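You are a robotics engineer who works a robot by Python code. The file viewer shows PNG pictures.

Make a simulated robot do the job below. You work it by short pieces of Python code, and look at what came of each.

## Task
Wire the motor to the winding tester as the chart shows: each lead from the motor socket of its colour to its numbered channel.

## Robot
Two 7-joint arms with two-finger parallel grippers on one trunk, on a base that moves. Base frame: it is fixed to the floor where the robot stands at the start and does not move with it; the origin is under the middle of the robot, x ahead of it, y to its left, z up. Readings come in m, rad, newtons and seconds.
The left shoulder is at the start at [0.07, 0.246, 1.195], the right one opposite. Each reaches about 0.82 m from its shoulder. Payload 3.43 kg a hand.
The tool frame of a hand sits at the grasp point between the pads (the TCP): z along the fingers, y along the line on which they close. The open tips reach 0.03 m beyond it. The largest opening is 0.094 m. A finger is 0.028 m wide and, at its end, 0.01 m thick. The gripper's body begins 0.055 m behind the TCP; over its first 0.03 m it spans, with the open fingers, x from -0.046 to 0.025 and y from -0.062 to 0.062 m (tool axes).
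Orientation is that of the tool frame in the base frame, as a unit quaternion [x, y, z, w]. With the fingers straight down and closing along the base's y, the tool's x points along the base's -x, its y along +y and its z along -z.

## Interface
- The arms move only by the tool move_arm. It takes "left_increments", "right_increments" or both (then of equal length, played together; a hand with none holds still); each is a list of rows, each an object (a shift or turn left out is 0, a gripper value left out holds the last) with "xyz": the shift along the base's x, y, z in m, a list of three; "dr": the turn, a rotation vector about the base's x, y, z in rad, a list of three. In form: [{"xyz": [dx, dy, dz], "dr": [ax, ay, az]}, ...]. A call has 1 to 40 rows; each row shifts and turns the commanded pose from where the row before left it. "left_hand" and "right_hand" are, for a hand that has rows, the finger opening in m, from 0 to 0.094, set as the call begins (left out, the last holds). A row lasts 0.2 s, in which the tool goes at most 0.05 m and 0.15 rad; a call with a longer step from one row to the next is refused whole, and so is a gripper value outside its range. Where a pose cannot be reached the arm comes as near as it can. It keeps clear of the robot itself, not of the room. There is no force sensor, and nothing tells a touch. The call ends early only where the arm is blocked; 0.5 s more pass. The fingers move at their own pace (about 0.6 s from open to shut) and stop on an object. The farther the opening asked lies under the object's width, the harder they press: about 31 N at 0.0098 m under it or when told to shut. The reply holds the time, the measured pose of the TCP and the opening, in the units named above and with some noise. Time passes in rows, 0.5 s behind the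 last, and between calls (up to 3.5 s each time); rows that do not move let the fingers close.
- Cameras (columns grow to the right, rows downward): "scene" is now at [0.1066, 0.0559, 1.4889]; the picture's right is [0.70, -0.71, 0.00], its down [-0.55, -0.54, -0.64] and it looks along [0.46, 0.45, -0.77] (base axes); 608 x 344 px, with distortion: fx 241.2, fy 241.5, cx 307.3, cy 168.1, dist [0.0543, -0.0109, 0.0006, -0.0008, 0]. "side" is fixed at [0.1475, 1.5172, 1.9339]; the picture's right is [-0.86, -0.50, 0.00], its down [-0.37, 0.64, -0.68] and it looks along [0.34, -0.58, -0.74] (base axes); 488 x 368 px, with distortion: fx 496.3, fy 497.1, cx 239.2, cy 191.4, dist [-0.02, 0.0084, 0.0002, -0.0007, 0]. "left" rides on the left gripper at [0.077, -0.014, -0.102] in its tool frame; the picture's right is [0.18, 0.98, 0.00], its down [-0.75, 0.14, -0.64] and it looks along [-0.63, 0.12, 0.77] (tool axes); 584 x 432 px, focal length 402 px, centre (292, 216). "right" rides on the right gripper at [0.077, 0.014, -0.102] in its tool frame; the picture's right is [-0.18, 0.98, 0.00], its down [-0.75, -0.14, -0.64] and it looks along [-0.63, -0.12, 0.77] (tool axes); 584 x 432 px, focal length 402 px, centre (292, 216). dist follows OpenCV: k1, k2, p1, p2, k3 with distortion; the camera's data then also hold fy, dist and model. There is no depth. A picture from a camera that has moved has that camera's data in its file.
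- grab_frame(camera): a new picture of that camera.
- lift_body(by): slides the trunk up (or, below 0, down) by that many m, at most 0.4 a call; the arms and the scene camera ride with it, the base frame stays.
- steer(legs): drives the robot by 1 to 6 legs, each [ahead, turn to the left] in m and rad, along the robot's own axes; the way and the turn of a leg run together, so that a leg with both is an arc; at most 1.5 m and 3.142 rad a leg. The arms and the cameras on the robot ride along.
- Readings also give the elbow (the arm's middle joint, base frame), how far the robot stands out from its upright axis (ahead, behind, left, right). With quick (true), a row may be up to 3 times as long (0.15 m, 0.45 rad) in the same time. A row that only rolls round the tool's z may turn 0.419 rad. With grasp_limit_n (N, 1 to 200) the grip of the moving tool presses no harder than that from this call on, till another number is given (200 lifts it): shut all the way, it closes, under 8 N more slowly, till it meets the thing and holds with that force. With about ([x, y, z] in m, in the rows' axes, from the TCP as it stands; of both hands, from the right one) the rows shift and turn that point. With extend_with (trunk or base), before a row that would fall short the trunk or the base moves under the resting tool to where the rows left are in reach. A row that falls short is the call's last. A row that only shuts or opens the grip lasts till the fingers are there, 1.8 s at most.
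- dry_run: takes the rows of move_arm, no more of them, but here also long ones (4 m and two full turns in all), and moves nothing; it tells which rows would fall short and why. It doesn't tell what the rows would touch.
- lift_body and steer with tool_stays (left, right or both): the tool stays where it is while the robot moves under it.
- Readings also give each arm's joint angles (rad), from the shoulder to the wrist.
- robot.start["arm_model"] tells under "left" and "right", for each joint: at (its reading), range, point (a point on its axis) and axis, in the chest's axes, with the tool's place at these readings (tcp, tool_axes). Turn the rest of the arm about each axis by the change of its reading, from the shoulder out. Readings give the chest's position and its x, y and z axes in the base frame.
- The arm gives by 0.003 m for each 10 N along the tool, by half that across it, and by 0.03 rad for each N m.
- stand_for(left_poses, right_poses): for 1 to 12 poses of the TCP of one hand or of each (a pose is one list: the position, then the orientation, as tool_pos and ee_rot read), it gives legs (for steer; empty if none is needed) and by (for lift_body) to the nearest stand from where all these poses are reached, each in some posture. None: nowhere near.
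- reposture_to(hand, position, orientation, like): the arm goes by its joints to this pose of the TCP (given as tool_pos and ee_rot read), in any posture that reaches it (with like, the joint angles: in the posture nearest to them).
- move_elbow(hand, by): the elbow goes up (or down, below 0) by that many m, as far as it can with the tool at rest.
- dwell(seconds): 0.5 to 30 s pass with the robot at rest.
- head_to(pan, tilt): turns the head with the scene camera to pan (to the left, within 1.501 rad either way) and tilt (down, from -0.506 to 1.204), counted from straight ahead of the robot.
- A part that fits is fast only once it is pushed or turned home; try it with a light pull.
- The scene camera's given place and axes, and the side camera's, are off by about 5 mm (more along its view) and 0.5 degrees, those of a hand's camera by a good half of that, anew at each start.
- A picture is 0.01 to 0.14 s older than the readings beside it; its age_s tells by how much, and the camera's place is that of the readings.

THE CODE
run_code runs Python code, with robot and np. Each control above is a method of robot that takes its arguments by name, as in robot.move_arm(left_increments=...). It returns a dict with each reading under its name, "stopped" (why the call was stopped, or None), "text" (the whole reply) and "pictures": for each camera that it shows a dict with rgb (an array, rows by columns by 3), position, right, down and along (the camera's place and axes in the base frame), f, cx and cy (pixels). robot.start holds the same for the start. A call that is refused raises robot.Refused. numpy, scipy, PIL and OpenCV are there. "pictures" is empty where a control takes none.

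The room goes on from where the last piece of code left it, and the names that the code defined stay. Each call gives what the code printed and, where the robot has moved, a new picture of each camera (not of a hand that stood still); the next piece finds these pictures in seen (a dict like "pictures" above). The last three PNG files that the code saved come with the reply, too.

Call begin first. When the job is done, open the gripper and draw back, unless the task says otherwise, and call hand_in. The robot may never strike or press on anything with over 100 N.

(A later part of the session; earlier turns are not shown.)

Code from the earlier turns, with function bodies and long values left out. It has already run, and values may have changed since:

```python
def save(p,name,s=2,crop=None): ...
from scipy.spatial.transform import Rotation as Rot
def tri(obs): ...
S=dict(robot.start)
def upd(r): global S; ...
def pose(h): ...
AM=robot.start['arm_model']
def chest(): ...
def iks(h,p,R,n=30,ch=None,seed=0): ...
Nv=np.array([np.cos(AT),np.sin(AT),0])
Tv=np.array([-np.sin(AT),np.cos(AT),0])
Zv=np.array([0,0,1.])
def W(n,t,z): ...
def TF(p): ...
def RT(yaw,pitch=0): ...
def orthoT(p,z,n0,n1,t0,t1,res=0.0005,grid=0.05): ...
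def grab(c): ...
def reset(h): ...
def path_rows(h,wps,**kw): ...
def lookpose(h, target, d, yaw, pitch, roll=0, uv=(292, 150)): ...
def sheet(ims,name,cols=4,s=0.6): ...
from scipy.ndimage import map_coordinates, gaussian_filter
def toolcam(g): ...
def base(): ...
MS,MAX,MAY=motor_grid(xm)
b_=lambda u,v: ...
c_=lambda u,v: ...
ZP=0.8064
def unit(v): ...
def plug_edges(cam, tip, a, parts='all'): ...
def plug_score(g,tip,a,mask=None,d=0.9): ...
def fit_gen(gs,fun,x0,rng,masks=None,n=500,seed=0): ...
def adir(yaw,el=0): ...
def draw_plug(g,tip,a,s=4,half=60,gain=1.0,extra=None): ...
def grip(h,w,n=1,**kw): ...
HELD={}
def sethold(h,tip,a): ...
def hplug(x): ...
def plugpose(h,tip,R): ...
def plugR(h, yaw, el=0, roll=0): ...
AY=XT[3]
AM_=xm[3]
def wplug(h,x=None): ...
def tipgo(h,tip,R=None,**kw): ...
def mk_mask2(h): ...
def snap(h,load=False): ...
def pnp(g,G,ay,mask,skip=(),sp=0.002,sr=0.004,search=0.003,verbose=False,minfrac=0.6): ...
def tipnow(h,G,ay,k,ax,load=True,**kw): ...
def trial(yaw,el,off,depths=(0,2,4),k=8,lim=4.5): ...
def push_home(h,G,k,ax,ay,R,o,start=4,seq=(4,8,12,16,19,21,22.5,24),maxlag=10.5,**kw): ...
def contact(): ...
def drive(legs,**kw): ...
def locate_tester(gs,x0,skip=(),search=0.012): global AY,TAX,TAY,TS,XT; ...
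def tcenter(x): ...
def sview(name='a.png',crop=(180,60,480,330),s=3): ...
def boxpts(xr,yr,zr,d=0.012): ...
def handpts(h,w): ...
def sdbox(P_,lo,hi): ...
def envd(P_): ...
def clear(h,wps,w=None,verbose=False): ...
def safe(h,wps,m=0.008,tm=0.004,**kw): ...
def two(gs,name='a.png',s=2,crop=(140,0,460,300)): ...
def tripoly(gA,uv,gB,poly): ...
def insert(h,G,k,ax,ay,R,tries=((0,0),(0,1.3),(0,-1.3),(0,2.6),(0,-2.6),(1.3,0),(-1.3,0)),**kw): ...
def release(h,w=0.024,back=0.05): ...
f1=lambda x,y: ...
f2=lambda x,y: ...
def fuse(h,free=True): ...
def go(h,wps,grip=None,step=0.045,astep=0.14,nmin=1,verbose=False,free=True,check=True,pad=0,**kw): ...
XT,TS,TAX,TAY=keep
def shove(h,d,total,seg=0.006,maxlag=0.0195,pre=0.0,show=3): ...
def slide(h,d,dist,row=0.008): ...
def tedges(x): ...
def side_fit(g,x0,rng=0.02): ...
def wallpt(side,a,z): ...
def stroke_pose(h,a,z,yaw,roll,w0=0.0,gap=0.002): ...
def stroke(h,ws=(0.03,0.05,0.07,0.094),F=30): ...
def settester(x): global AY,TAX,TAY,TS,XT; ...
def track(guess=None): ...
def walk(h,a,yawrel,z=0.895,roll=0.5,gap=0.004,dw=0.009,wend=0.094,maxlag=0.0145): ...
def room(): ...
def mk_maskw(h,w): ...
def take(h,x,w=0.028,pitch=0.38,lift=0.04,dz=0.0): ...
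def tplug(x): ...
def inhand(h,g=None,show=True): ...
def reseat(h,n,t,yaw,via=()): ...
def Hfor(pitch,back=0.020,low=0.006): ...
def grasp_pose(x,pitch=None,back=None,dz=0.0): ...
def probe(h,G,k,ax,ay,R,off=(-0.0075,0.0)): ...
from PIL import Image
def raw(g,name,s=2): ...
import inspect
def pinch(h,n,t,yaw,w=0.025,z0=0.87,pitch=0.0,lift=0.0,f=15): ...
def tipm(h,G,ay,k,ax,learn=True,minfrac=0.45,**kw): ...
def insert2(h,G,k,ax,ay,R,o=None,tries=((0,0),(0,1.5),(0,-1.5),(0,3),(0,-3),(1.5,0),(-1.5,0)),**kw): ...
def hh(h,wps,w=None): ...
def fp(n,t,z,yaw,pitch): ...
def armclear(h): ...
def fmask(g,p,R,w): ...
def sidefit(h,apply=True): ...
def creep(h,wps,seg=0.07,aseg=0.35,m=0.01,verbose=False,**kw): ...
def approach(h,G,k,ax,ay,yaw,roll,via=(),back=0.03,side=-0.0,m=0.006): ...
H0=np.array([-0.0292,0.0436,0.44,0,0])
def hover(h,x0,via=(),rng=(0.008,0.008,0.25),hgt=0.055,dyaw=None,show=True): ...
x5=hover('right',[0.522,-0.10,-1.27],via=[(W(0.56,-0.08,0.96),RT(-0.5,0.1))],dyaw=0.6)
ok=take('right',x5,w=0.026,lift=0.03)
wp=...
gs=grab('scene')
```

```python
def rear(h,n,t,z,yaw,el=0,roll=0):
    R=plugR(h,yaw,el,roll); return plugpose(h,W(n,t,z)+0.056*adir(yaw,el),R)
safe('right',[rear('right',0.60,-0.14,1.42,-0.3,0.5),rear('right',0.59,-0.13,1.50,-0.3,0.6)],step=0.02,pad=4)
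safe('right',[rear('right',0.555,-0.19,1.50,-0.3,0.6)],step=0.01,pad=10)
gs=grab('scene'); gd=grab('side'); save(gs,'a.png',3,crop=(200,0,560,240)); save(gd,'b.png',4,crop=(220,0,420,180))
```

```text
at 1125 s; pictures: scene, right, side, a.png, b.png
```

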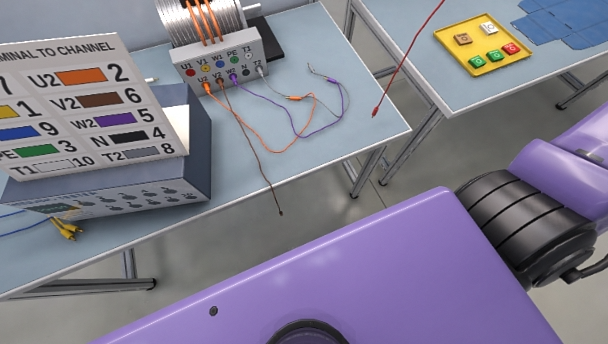

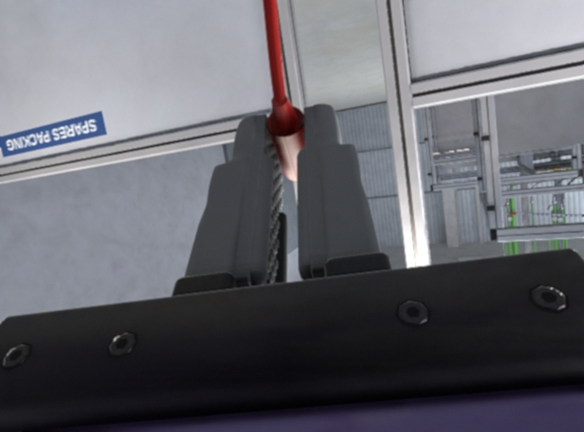

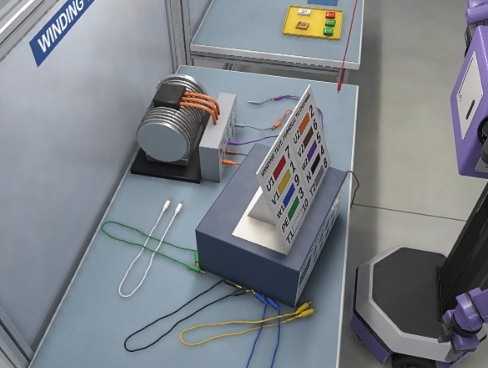

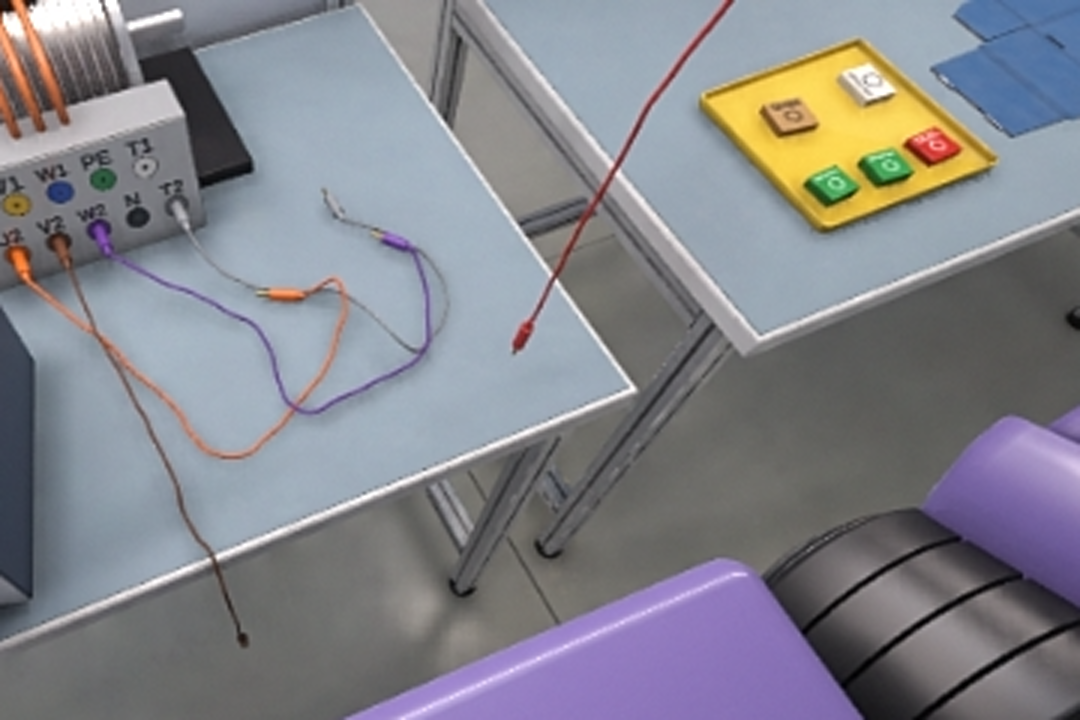

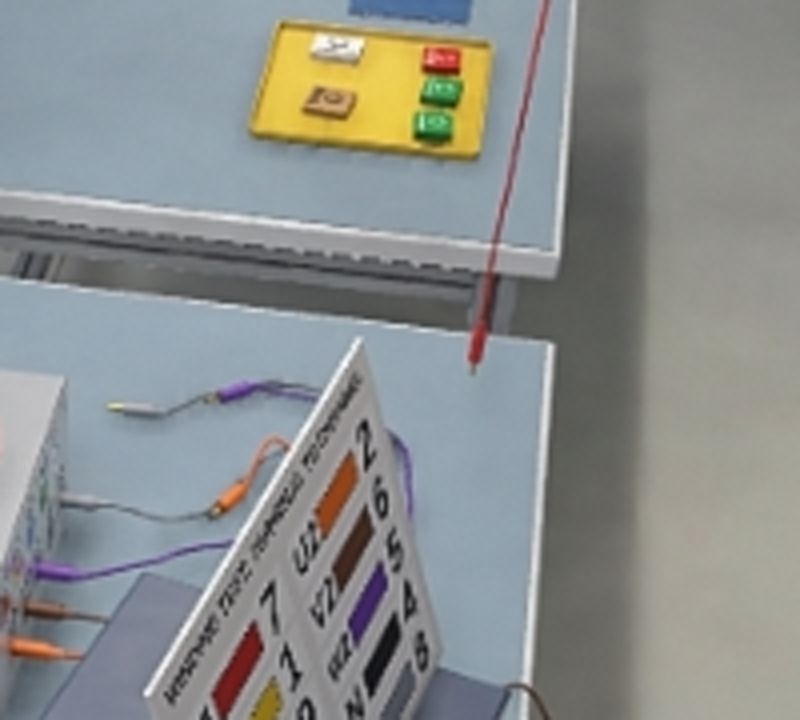

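```python
X=tri([(gs,200+514/3,353/3),(gd,220+472/4,374/4)]) if 'for g,u,v' in inspect.getsource(tri) or 'p,u,v' in inspect.getsource(tri) else None
print(X if X is None else (TF(X[0]) if isinstance(X,tuple) else TF(X)))
```

```text
[ 0.5701 -0.1493  0.835 ]
at 1125 s; pictures: none, as the robot has not moved
```

```python
safe('right',[rear('right',0.545,-0.21,1.485,-0.3,0.6)],step=0.01,pad=4)
safe('right',[rear('right',0.545,-0.205,1.455,-0.3,0.6),rear('right',0.55,-0.10,1.415,-0.2,0.5),rear('right',0.60,0.04,1.34,0,0.4),rear('right',0.66,0.12,1.25,0,0.2)],step=0.02,pad=1)
drive([[0.10,0]],tool_stays='right')
safe('right',[rear('right',0.73,0.19,1.14,0,0.1,0.2),rear('right',0.79,0.25,1.0,0,0,0.45)],step=0.025,pad=1)
R,o=approach('right',MS,'red',MAX,MAY,AM_,0.6,via=[rear('right',0.795,0.27,0.93,0,0,0.6)],back=0.014,m=0.004)
```

```text
base (array([0.2243, 0.2463]), np.float64(-0.015906516595784403), np.float64(1.192))
clear {'tester': 0.015, 'mbox': 0.004, 'motor': 0.036}
pnp ['purple', 'brown', 'orange'] [-0.25  0.25 -0.23] [ 0.0005  0.0001 -0.0005] rms 0.02
approach [-13.92  -0.3   -0.5 ] 3
at 1145 s; pictures: scene, right, left, side
```

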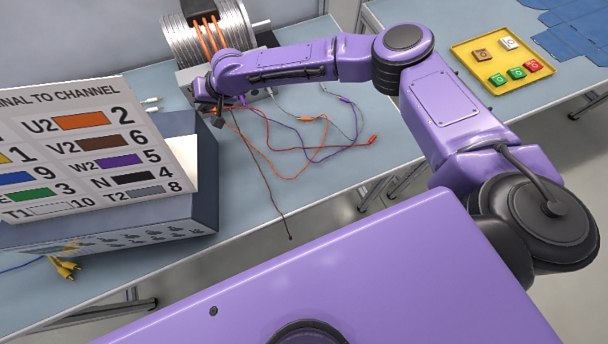

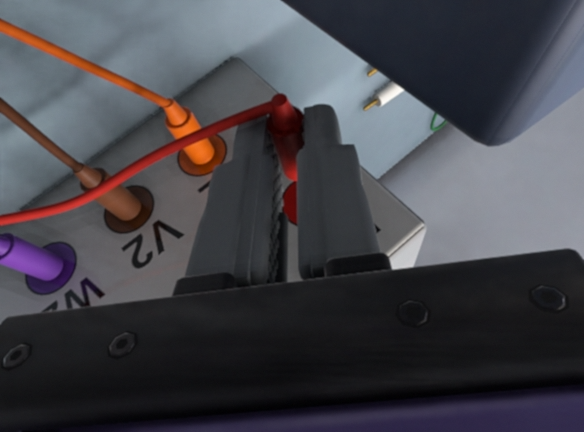

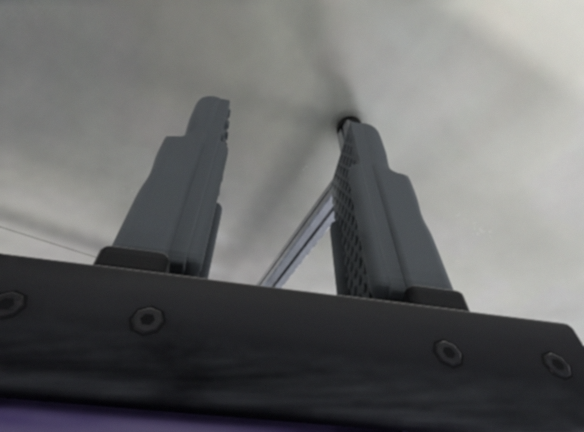

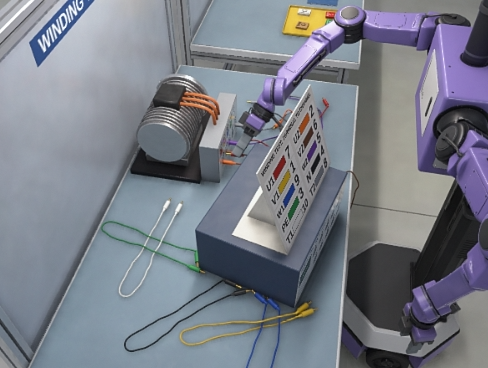

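```python
ok=insert2('right',MS,'red',MAX,MAY,R,o=o*0.5)
if ok:
    release('right'); safe('right',[(W(0.78,0.17,1.0),RT(0.1,0.1))],grip=0.094)
    pl,Rl=lookpose('right',W(0.80,0.2,0.84),0.33,0.9,0.1,uv=(292,130)); safe('right',[(pl,Rl)],pad=2)
    gs=grab('scene'); Image.fromarray(orthoT(gs,0.803,0.42,1.0,-0.30,0.45,res=0.0007)).save('a.png')
```

```text
aligned? [-4.88  0.45  0.92] 3
 try 0 0 [ 5.08 -0.05 -0.34] 3
  cmd 9 real [ 8.01 -0.01 -0.23] 2 rot [ 0.002  0.005 -0.005] 0.0113
  cmd 13 real [9.64 0.13 0.19] 1 rot [ 0.003  0.005 -0.001] 0.0113
  cmd 17 real [11.72  0.03 -0.4 ] 2 rot [ 0.002  0.007 -0.   ] 0.0113
  cmd 20 real [12.74  0.11 -0.72] 2 rot [0.    0.011 0.004] 0.0113
  cmd 22.5 real [16.73 -0.01 -0.48] 2 rot [ 0.001  0.009 -0.001] 0.0113
  cmd 24.5 real [16.89 -0.01 -0.55] 2 rot [-0.001  0.012 -0.   ] 0.0113
 relaxed 16.74, light pull: depth [16.78 -0.03 -0.57]
 seated red 16.89
at 1158 s; pictures: scene, right, side, a.png
```

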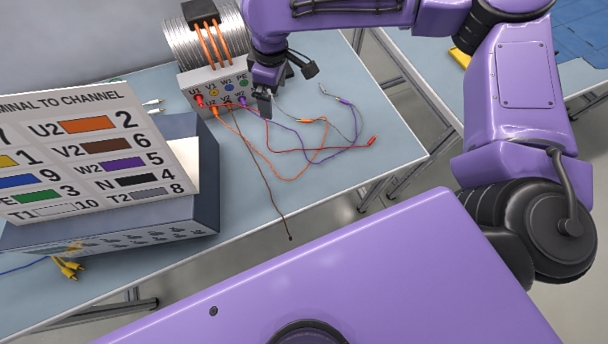

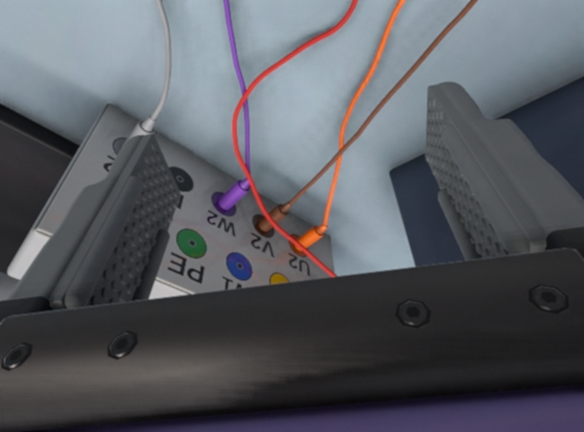

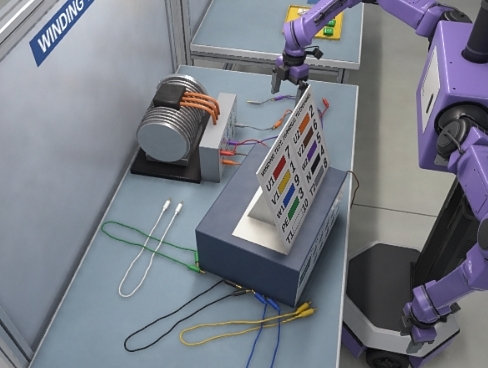

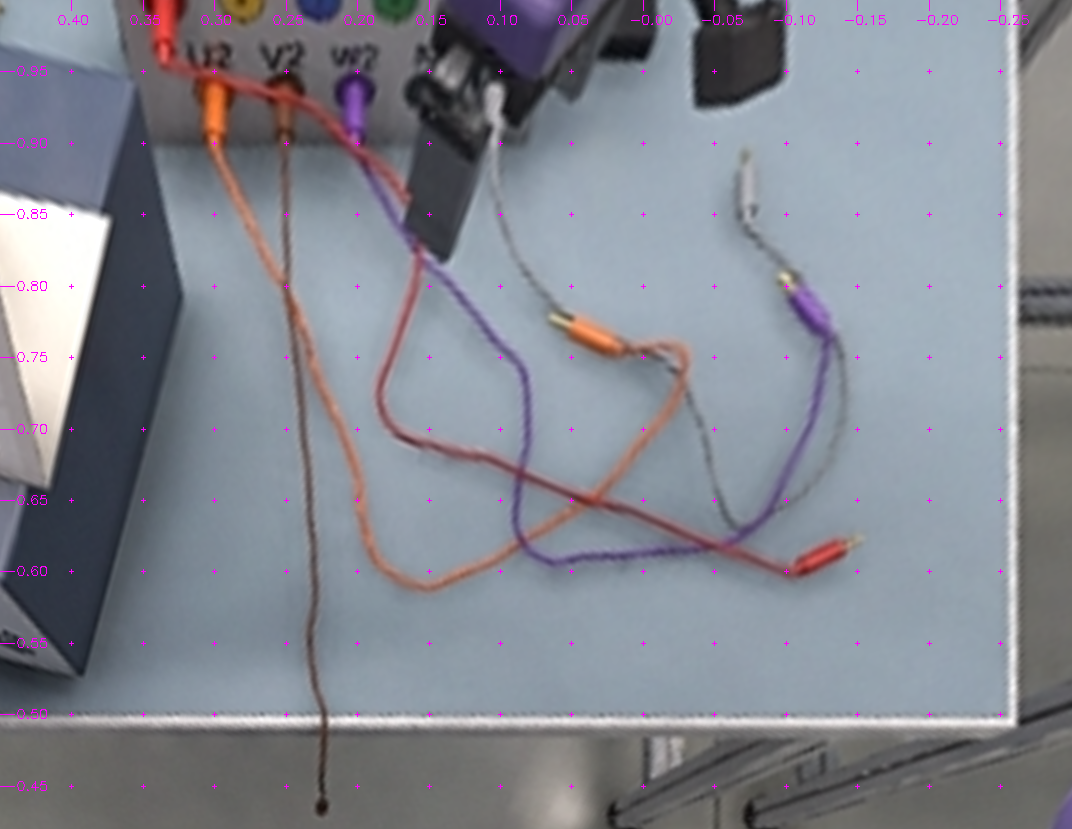

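```python
safe('right',[(W(0.60,0.06,1.02),RT(0.0,0.0))])
b,hd,_=base()
drive([[-0.10,0],[0,-0.5-hd],[-0.22,0],[0,0.95],[0.16,0],[0,-0.45]])
print(TF(pose('left')[0]),TF(pose('right')[0]))
```

```text
base (array([0.0793, 0.4245]), np.float64(-0.009170746104063432), np.float64(1.1933))
[0.1558 0.8978 0.7209] [0.4546 0.24   1.0202]
at 1171 s; pictures: scene, right, left, side
```

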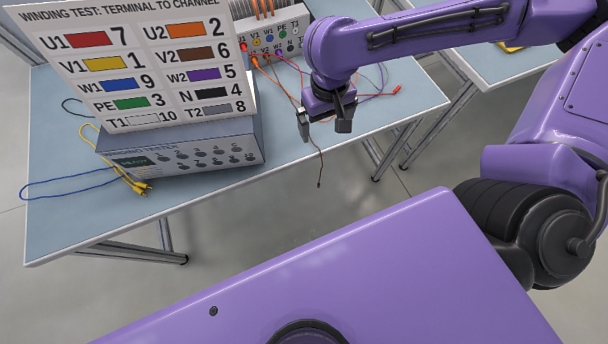

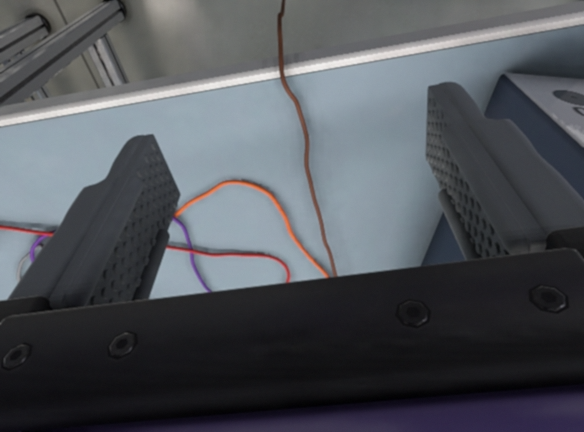

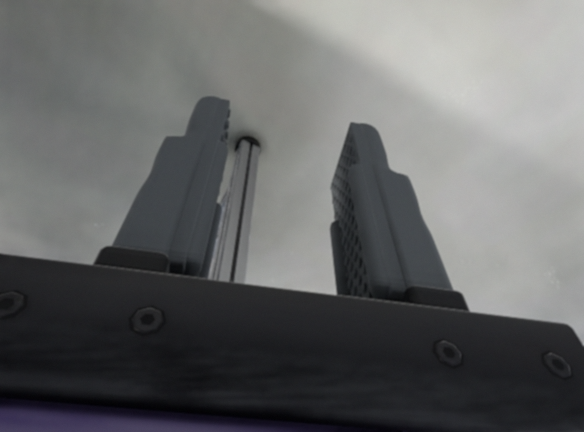

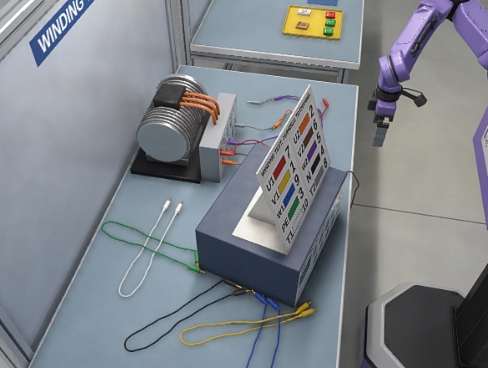

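```python
drive([[0.035,0]])
pl,Rl=lookpose('right',0.5*(TS[8]+TS[3]),0.27,AY,0.55,uv=(292,150)); print(TF(pl))
creep('right',[(W(0.43,0.35,0.98),RT(-0.1,0.3)),(pl,Rl)],seg=0.12,verbose=True); go('right',[(pl,Rl)],pad=2)
g=snap('right'); x=locate_tester([g],XT,search=.016); print(x,XT)
```

```text
base (array([0.1119, 0.4233]), np.float64(-0.009170746104063432), np.float64(1.1927))
[0.4509 0.5703 0.9567]
[0.46 0.3  1.  ] elbow [ 0.37 -0.02  1.29] {} [ 2.09  0.82  1.09  2.42 -1.13 -1.5   2.02]
[0.43 0.35 0.98] elbow [0.42 0.06 1.31] {} [ 2.07  0.52  1.1   2.47 -1.32 -1.45  2.44]
[0.44 0.46 0.97] elbow [0.45 0.2  1.32] {} [ 2.04  0.02  1.18  2.14 -1.25 -1.52  2.73]
[0.45 0.57 0.96] elbow [0.43 0.3  1.27] {} [ 1.91 -0.37  1.22  1.69 -1.2  -1.72  2.86]
tester [ 0.5353  0.4293  0.8455 -0.2555] [9, 4, 8, 3, 7, 2, 6] rms 0.04972356547043525
None [ 0.5353  0.4293  0.8455 -0.2555  0.046   0.06    0.023 ]
at 1179 s; pictures: scene, right, left, side
```

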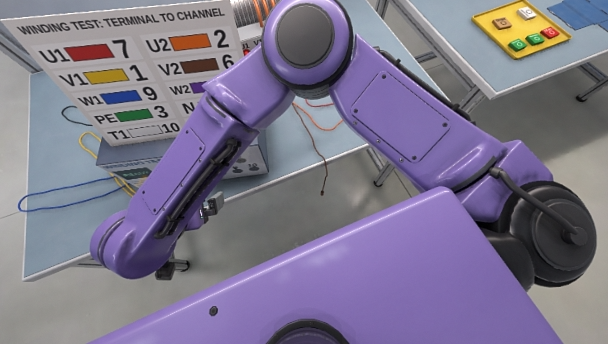

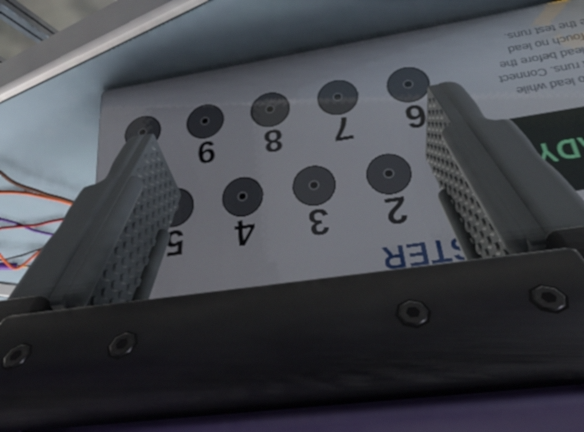

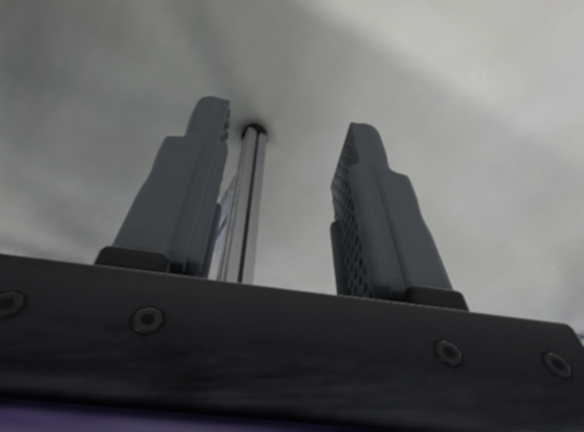

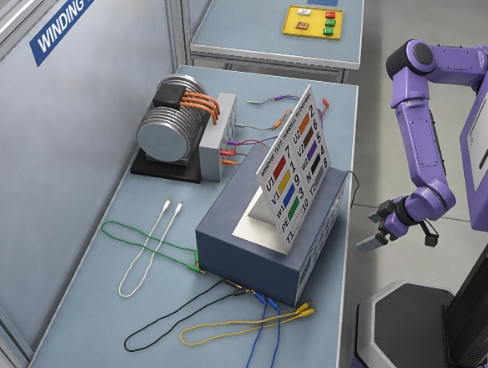

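```python
HELD['right']=H0.copy()
def dry(h,wps):
    rows,_,_=path_rows(h,wps,step=10,astep=10); t=robot.dry_run(**{h+'_increments':rows})['text']; return 'ok' if 'fall short' not in t else t[:170]
for k in(7,6,2,1):
    for roll in(0,0.3,0.5):
        R=plugR('right',AY,0,roll); print(k,roll,dry('right',[plugpose('right',TS[k]-TAX*0.03,R),plugpose('right',TS[k]+TAX*0.025,R)]))
```

```text
7 0 ok
7 0.3 ok
7 0.5 ok
6 0 right hand would fall short: row 1, 2 (row 1: the arm would meet the robot's body; short by 0.024 m and 0.017 rad; the last pose is in reach with the trunk moved by -0.05
6 0.3 ok
6 0.5 ok
2 0 ok
2 0.3 ok
2 0.5 ok
1 0 right hand would fall short: row 1, 2 (row 1: the arm would meet the robot's body; short by 0.032 m and 0.035 rad; no clear posture reaches the last pose from here; it do
1 0.3 ok
1 0.5 ok
at 1179 s; pictures: scene, side
```

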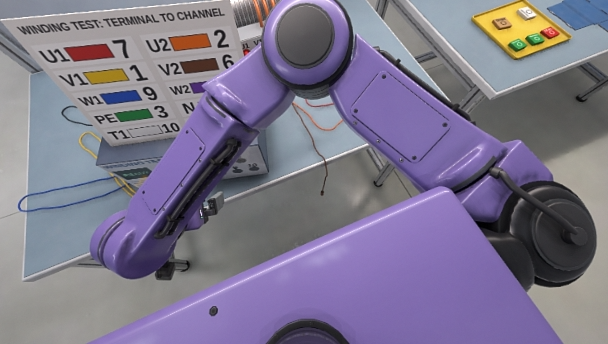

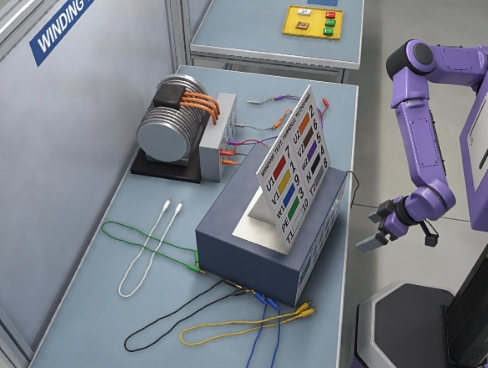

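```python
creep('right',[(W(0.44,0.33,0.98),RT(-0.2,0.3)),(W(0.55,0.05,0.99),RT(-0.4,0.2))],seg=0.15)
x5=hover('right',[0.61,-0.125,-1.15],dyaw=0.6,rng=(0.012,0.012,0.3))
```

```text
flat [ 0.6099 -0.1214 -1.116 ] 7.93 free [ 0.6095 -0.121  -1.1137  0.8074 -0.0183] 8.09
at 1189 s; pictures: scene, right, side, a.png
```

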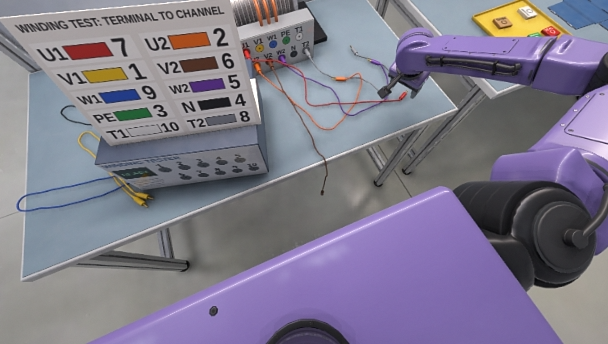

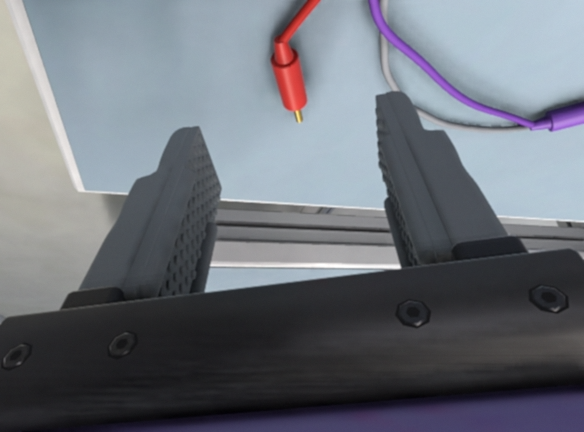

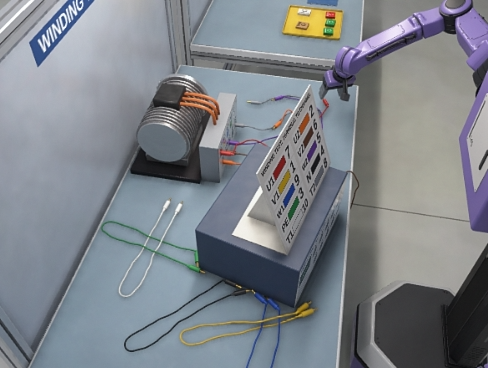

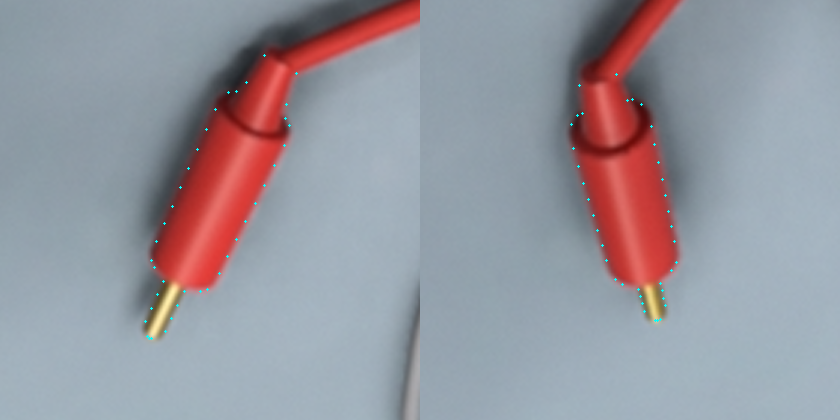

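```python
ok=take('right',np.r_[0.6097,-0.1212,-1.115,ZP+0.0003,0],w=0.026,lift=0.05); print(ok)
if ok:
    creep('right',[rear('right',0.60,-0.04,0.98,-0.8),rear('right',0.58,0.06,1.0,0.2),rear('right',0.54,0.12,0.98,1.0),rear('right',0.47,0.22,0.94,1.0,0,0.1),rear('right',0.45,0.36,0.91,0.7,0,0.2),rear('right',0.44,0.48,0.88,0.2,0,0.3)],seg=0.15,aseg=0.6,step=0.03)
    R,o=approach('right',TS,7,TAX,TAY,AY,0.3,back=0.025)
```

```text
width 0.0113 [-0.0292  0.0436  0.44    0.      0.    ]
True
clear {'tester': 0.004, 'table': 0.035}
pnp [9, 6] [ 0.3  -0.03  0.89] [-0.0013  0.0001  0.0006] rms 0.0
approach [-25.46  -0.31   0.15] 2
at 1206 s; pictures: scene, right, side, a.png
```

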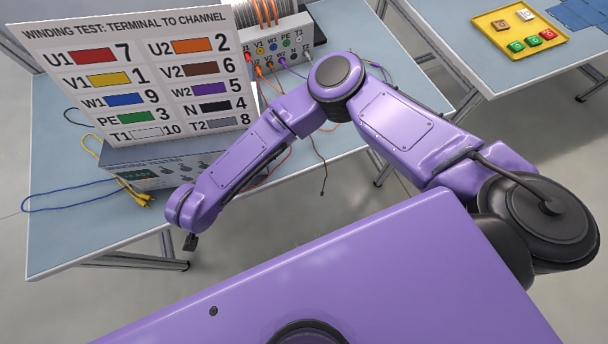

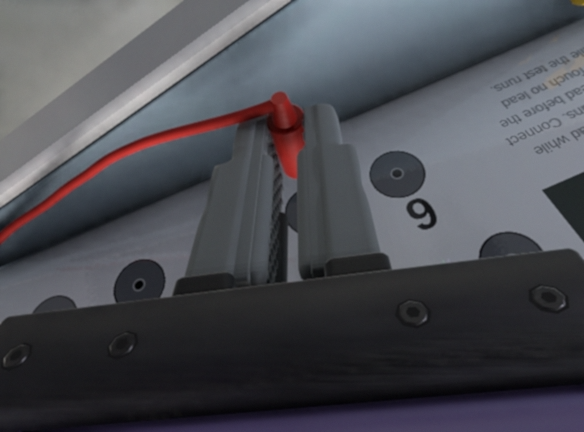

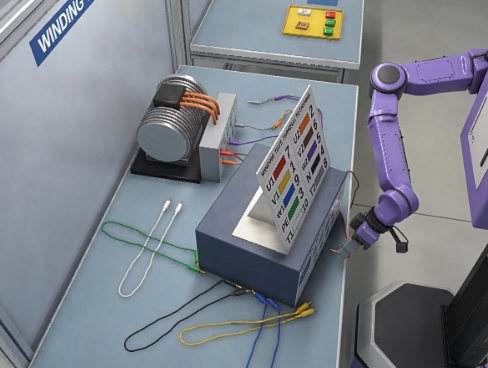

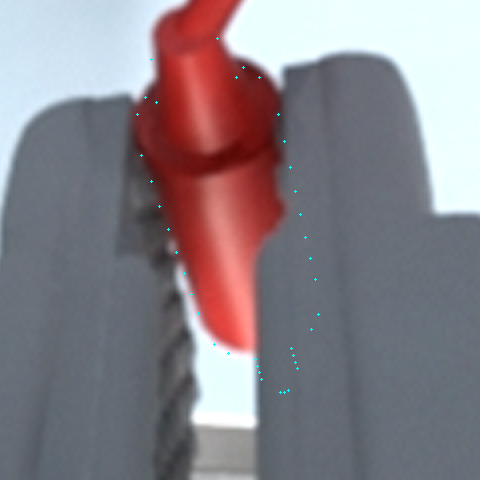

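```python
def ownfit(h,apply=True,show=False):
    """own camera: only the plug's shift across its axis (in the pads' plane)"""
    g=toolcam(snap(h)); m=mk_maskw(h,0.0125); t0,a0=hplug(HELD[h]); n0=np.cross([0,1,0],a0); n0*=np.sign(n0[2])
    ys=np.arange(-0.003,0.00301,0.0001); sc=np.array([plug_score(g,t0+n0*y,a0,m,1.0) for y in ys]); y=ys[int(np.argmax(gaussian_filter(sc,2)))]
    print('ownfit: plug lower by %.1f mm'%(y*1000))
    if show: Image.fromarray(draw_plug(g,t0+n0*y,a0,gain=1.4)).save('a.png')
    if apply: t_=t0+n0*y*0.7; HELD[h]=np.array([t_[0],t_[2],HELD[h][2],0,0])
    return y
ownfit('right',show=True)
ok=insert2('right',TS,7,TAX,TAY,R,o=o*0.5)
```

```text
ownfit: plug lower by 2.8 mm
 aligned? [-4.6  -0.21 -0.37] 3
 try 0 0 [1.75 0.48 0.17] 3
 try 0 1.5 [0.83 0.35 1.4 ] 3
 try 0 -1.5 [ 4.01  0.33 -0.9 ] 3
  cmd 9 real [ 5.76  0.34 -0.91] 3 rot [-0.002  0.005  0.003] 0.0113
  cmd 13 real [ 9.85  0.33 -0.9 ] 3 rot [-0.002  0.006  0.005] 0.0113
  cmd 17 real [10.93  0.35 -0.91] 3 rot [-0.     0.009  0.006] 0.0113
  cmd 20 real [11.96  0.39 -0.91] 3 rot [-0.     0.015  0.007] 0.0113
  cmd 22.5 real [16.21  0.5  -0.95] 4 rot [-0.002  0.015  0.004] 0.0113
  cmd 24.5 real [16.24  0.5  -0.96] 4 rot [-0.002  0.016  0.006] 0.0113
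 relaxed 16.27, light pull: depth [16.29  0.49 -0.89]
 seated 7 16.24
at 1219 s; pictures: scene, right, side, a.png
```

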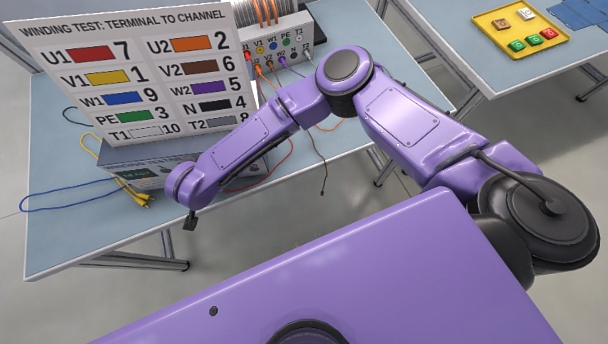

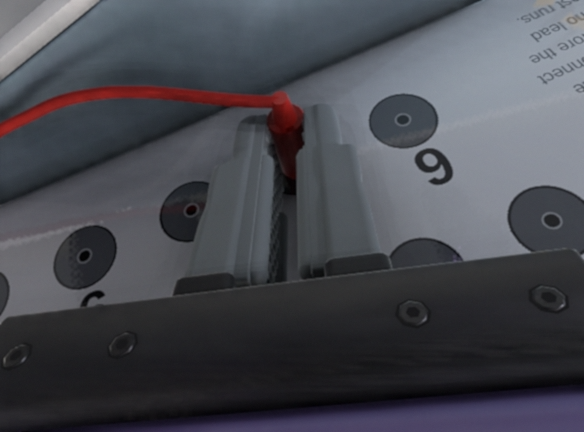

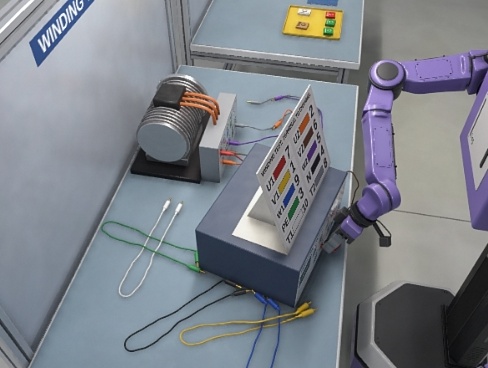

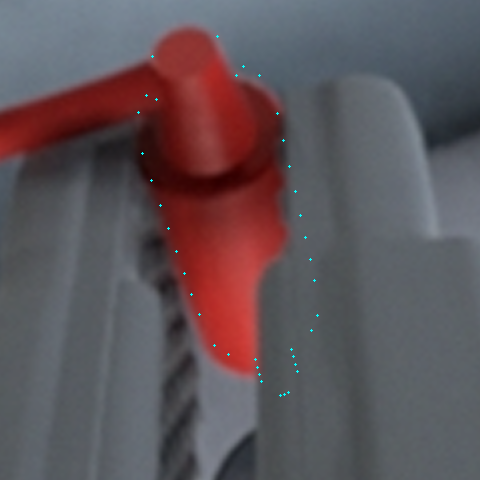

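```python
release('right',back=0.06)
creep('right',[(W(0.42,0.42,0.97),RT(0.0,0.3)),(W(0.42,0.25,0.92),RT(0.5,0.0))],seg=0.15,grip=0.06)
gs=grab('scene'); save(gs,'a.png',4,crop=(100,20,420,240))
# candidate grasp poses for the hanging plug
def hangpose(h,tip,psi,H=None):
    H=H0 if H is None else H; R=RT(psi,H[2]-np.pi/2); return tip-R.apply(hplug(H)[0]),R
for psi in(np.pi,np.pi+0.4,np.pi-0.5,np.pi-1.0,-2.2,-1.8):
    p,R=hangpose('right',W(0.49,0.225,0.49),psi)
    for dz in(0,-0.15,-0.3):
        c,C=chest(); sol=iks('right',p,R,12,(c+dz*Zv,C)); lo,hi=np.array(AM['right']['range']).T
        print(round(psi,2),dz,len(sol),[np.round(q,1).tolist() for q in sorted(sol,key=lambda q:np.linalg.norm(q-S['right_joint angles']))[:1]])
print(S['right_joint angles'])
```

```text
3.14 0 4 [[0.2, 0.4, 1.6, 1.0, -1.6, 1.2, 2.2]]
3.14 -0.15 7 [[1.1, 0.3, 0.4, 1.8, -2.8, -2.0, 0.2]]
3.14 -0.3 7 [[1.5, 0.7, 0.4, 2.4, -2.8, -2.1, -0.0]]
3.54 0 4 [[-0.2, 0.4, 2.5, 1.0, 0.6, -0.6, 0.1]]
3.54 -0.15 5 [[0.2, 1.0, 1.6, 1.8, -1.5, 0.9, 2.0]]
3.54 -0.3 5 [[2.3, 2.2, -0.2, 2.4, -0.7, 0.4, 1.1]]
2.64 0 6 [[0.5, 0.1, 0.9, 0.8, -2.8, -1.7, 0.1]]
2.64 -0.15 6 [[0.7, 0.5, 1.1, 1.7, -2.7, -2.2, 0.0]]
2.64 -0.3 6 [[0.8, 0.7, 1.3, 2.2, -2.4, -2.7, 0.1]]
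2.14 0 0 []
2.14 -0.15 5 [[0.4, 0.3, 1.6, 1.4, -2.4, -2.6, 0.2]]
2.14 -0.3 5 [[1.5, 0.1, 0.8, 2.0, -1.0, -2.7, 1.1]]
-2.2 0 5 [[0.1, 0.4, 2.4, 0.7, -0.1, -1.0, 0.8]]
-2.2 -0.15 7 [[2.8, 2.3, -0.5, 1.6, -0.6, -0.5, 1.2]]
-2.2 -0.3 9 [[2.4, 1.9, -0.1, 2.2, -0.4, -0.3, 1.3]]
-1.8 0 0 []
-1.8 -0.15 3 [[0.6, 1.0, 1.5, 1.4, 0.2, -0.8, 0.8]]
-1.8 -0.3 9 [[0.8, 1.4, 1.6, 1.9, -0.1, -0.7, 1.2]]
[1.693, 1.077, 1.171, 2.496, -1.295, -1.611, 1.4]
at 1225 s; pictures: scene, right, side, a.png
```

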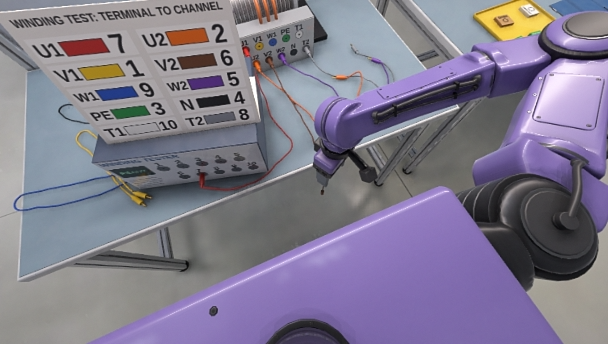

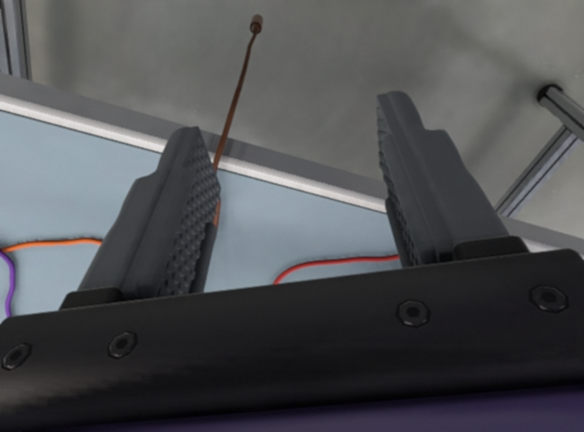

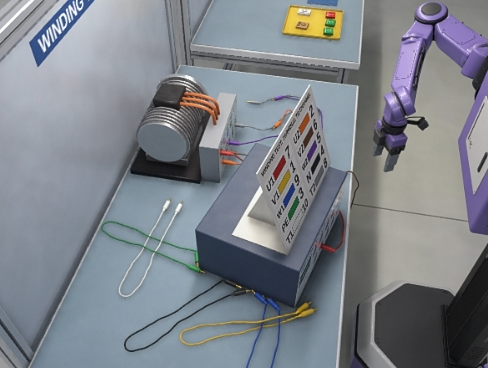

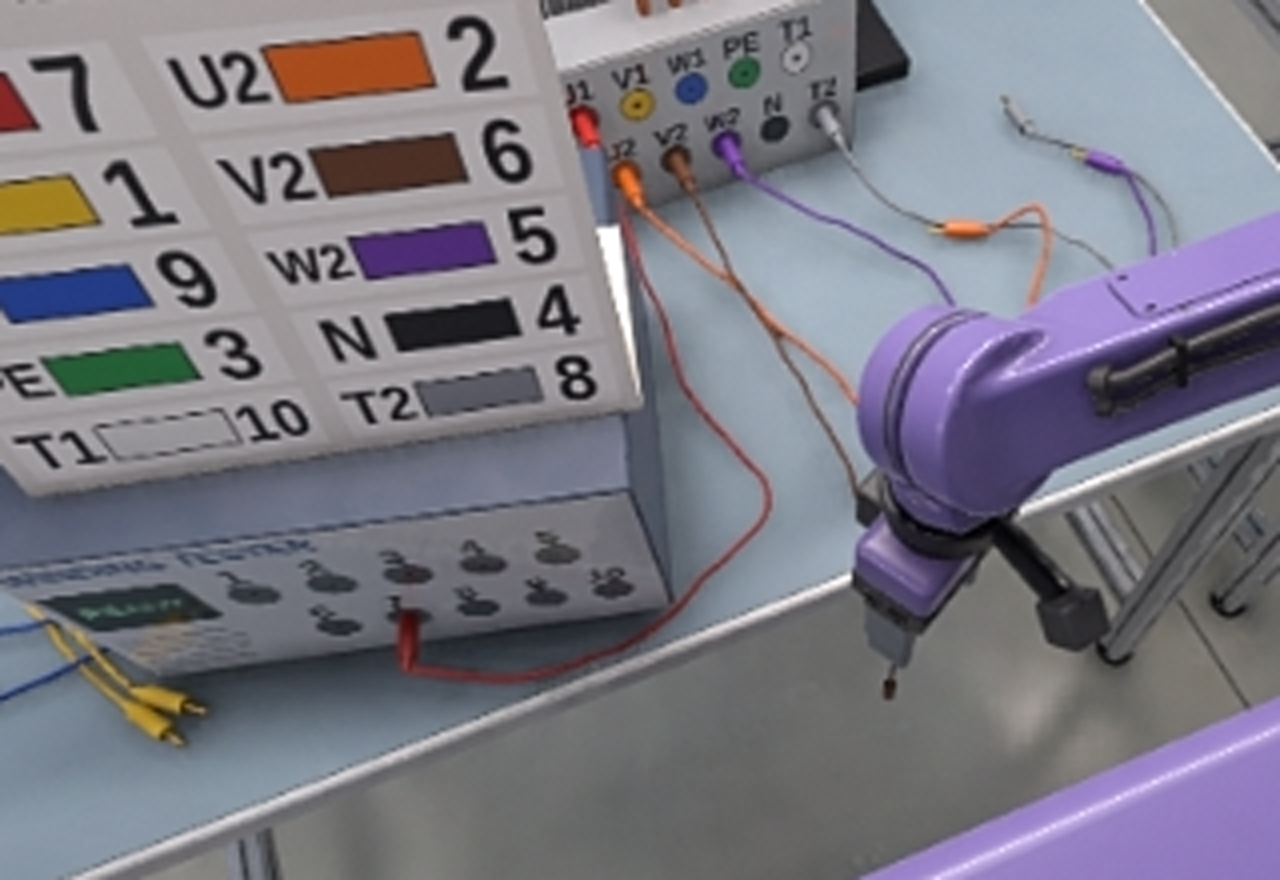

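```python
creep('right',[(W(0.39,0.15,0.80),RT(1.0,0.0)),(W(0.36,0.14,0.72),RT(2.0,0.0))],seg=0.15,aseg=0.6,verbose=True)
def trunk(by,**kw):
    r=upd(robot.lift_body(by=by,**kw)); upd(robot.dwell(seconds=0.5)); reset('left'); reset('right'); print('trunk',base()[2])
trunk(-0.15)
PSI=np.pi-0.3
p,R=hangpose('right',W(0.49,0.225,0.49),PSI); d=-adir(PSI)
print(TF(p)); wp=[(W(0.37,0.18,0.58),RT(PSI,-0.4)),(p-0.07*d+0.02*Zv,R)]
print(dry('right',wp+[(p,R)]),clear('right',wp+[(p,R)]))
```

```text
[0.4  0.2  0.86] elbow [ 0.29 -0.09  1.17] {} [ 1.61  1.26  1.    2.49 -1.58 -1.48  0.96]
[0.39 0.15 0.8 ] elbow [ 0.25 -0.1   1.16] {} [ 1.52  1.38  0.85  2.39 -1.83 -1.27  0.51]
[0.38 0.14 0.76] elbow [ 0.27 -0.1   1.16] {} [ 1.51  1.29  0.7   2.31 -2.   -1.12  0.06]
[0.36 0.14 0.72] elbow [ 0.3  -0.09  1.16] {} [ 1.42  1.17  0.63  2.19 -2.19 -0.96 -0.33]
trunk 1.0463
[0.4642 0.233  0.535 ]
ok {}
at 1233 s; pictures: scene, right, left, side
```

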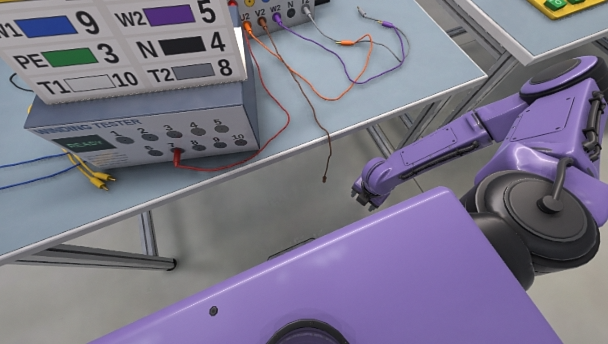

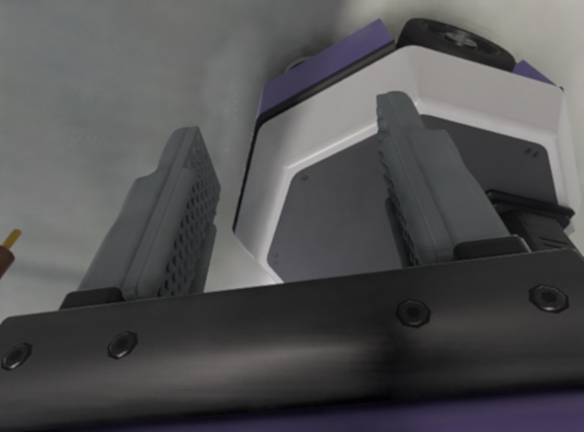

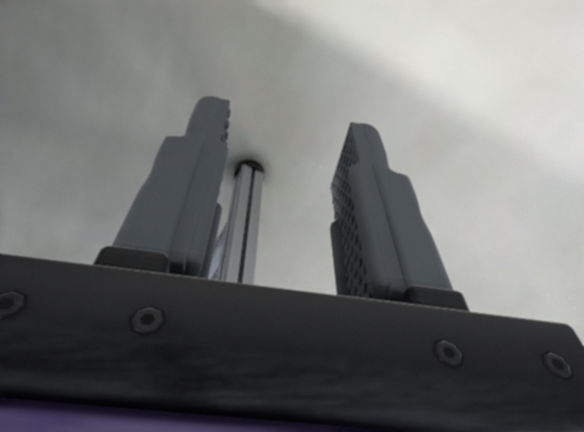

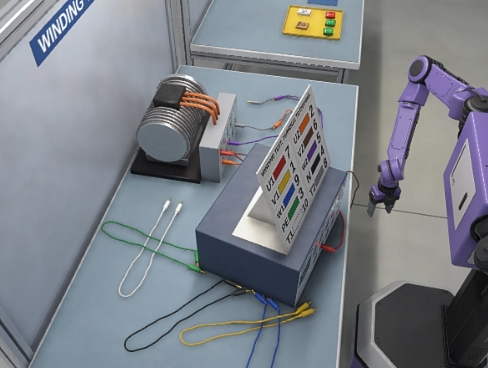

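```python
g=snap('right'); X,e=tri([(g,17,231),(seen['scene'],324,182)]); print(TF(X),e)
p,R=hangpose('right',X,PSI); d=-adir(PSI)
wp=[(W(0.35,0.17,0.58),RT(PSI,-0.4)),(p-0.06*d+0.05*Zv,R)]
safe('right',wp,pad=3,grip=0.06)
gs_=[]
for i in range(4):
    gs_.append(snap('right')); upd(robot.dwell(seconds=0.55))
sheet(gs_,'a.png',2,1); print(S['right_joint angles'],TF(np.array(S['right_elbow'])))
```

```text
[0.4729 0.2253 0.5279] [0.0003, 0.0003]
[0.77, 0.627, 0.908, 2.087, -2.588, -2.604, 0.208] [0.3397 0.0235 0.8518]
at 1238 s; pictures: scene, right, side, a.png
```

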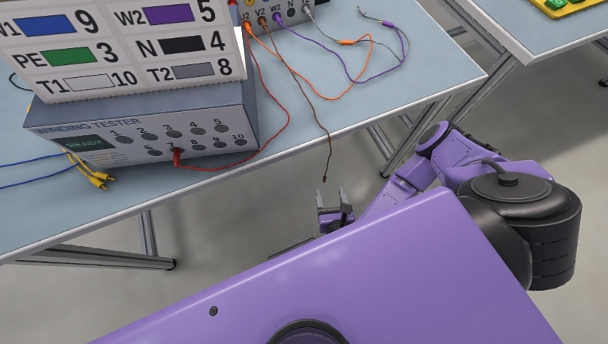

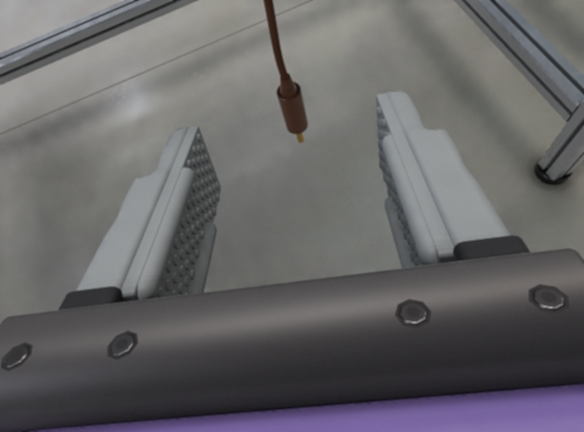

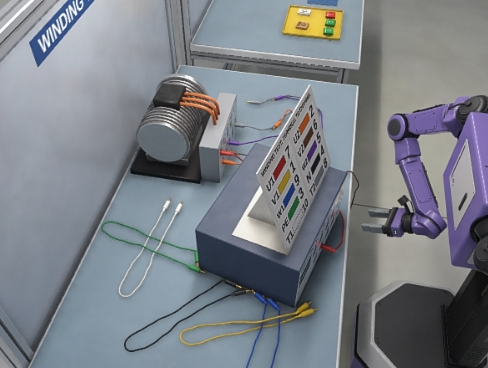

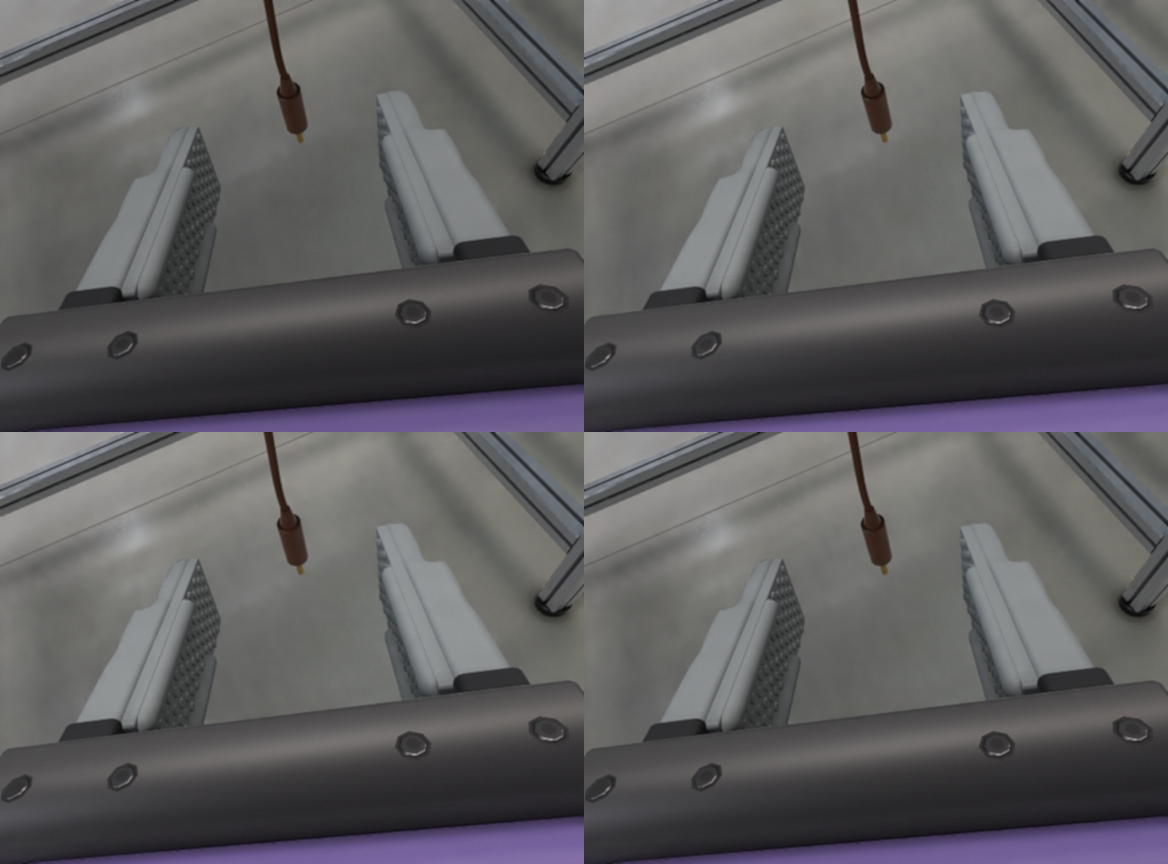

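```python
HA=np.array([-0.0305,0.0409,0.44,0,0])
def vplug(x):
    a=unit(-Zv+x[3]*Nv+x[4]*Tv) if len(x)>3 else -Zv
    return W(x[0],x[1],x[2])+0.031*a,a
def hangpose2(h,tip,a,psi,H=None):
    H=HA if H is None else H; R=RT(psi,H[2]-np.pi/2); b=R.apply(hplug(H)[1]); R=Rot.from_rotvec(np.cross(b,a))*R
    return tip-R.apply(hplug(H)[0]),R
def hangfit(h,X,psi,dpsi=0.65,rng=0.012,g0=None):
    gs=[g0 if g0 is not None else snap(h)]; m=mk_maskw(h,0.06)
    p2,R2=hangpose(h,X,psi+dpsi); safe(h,[(p2+0.055*adir(psi+dpsi)+0.01*Zv,R2)],pad=3,grip=0.06); gs.append(snap(h))
    x,s_=fit_gen(gs,vplug,TF(X)+[0,0,0.031],[rng]*3,[m,m],n=1500)
    p,R=hangpose(h,vplug(x)[0],psi); safe(h,[(p+0.035*adir(psi)+0.02*Zv,R)],pad=3); gs.append(snap(h))
    x3,s3=fit_gen(gs[1:],vplug,x,[0.003]*3,[m,m],n=300)
    x5,s5=fit_gen(gs,vplug,np.r_[x3,0,0],[0.002,0.002,0.002,0.15,0.15],[m,m,m],n=400)
    print(x,'%.2f'%s_,x3,'%.2f'%s3,x5,'%.2f'%s5)
    sheet([draw_plug(g,*vplug(x5),s=3,half=60,gain=1.4) for g in gs],'a.png',3,1); return x5
x5=hangfit('right',X,PSI)
```

```text
[0.4742 0.2273 0.5565] 8.81 [0.4744 0.2274 0.5559] 8.83 [0.4743 0.2274 0.5561 0.0108 0.0004] 8.68
at 1242 s; pictures: scene, right, side, a.png
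```

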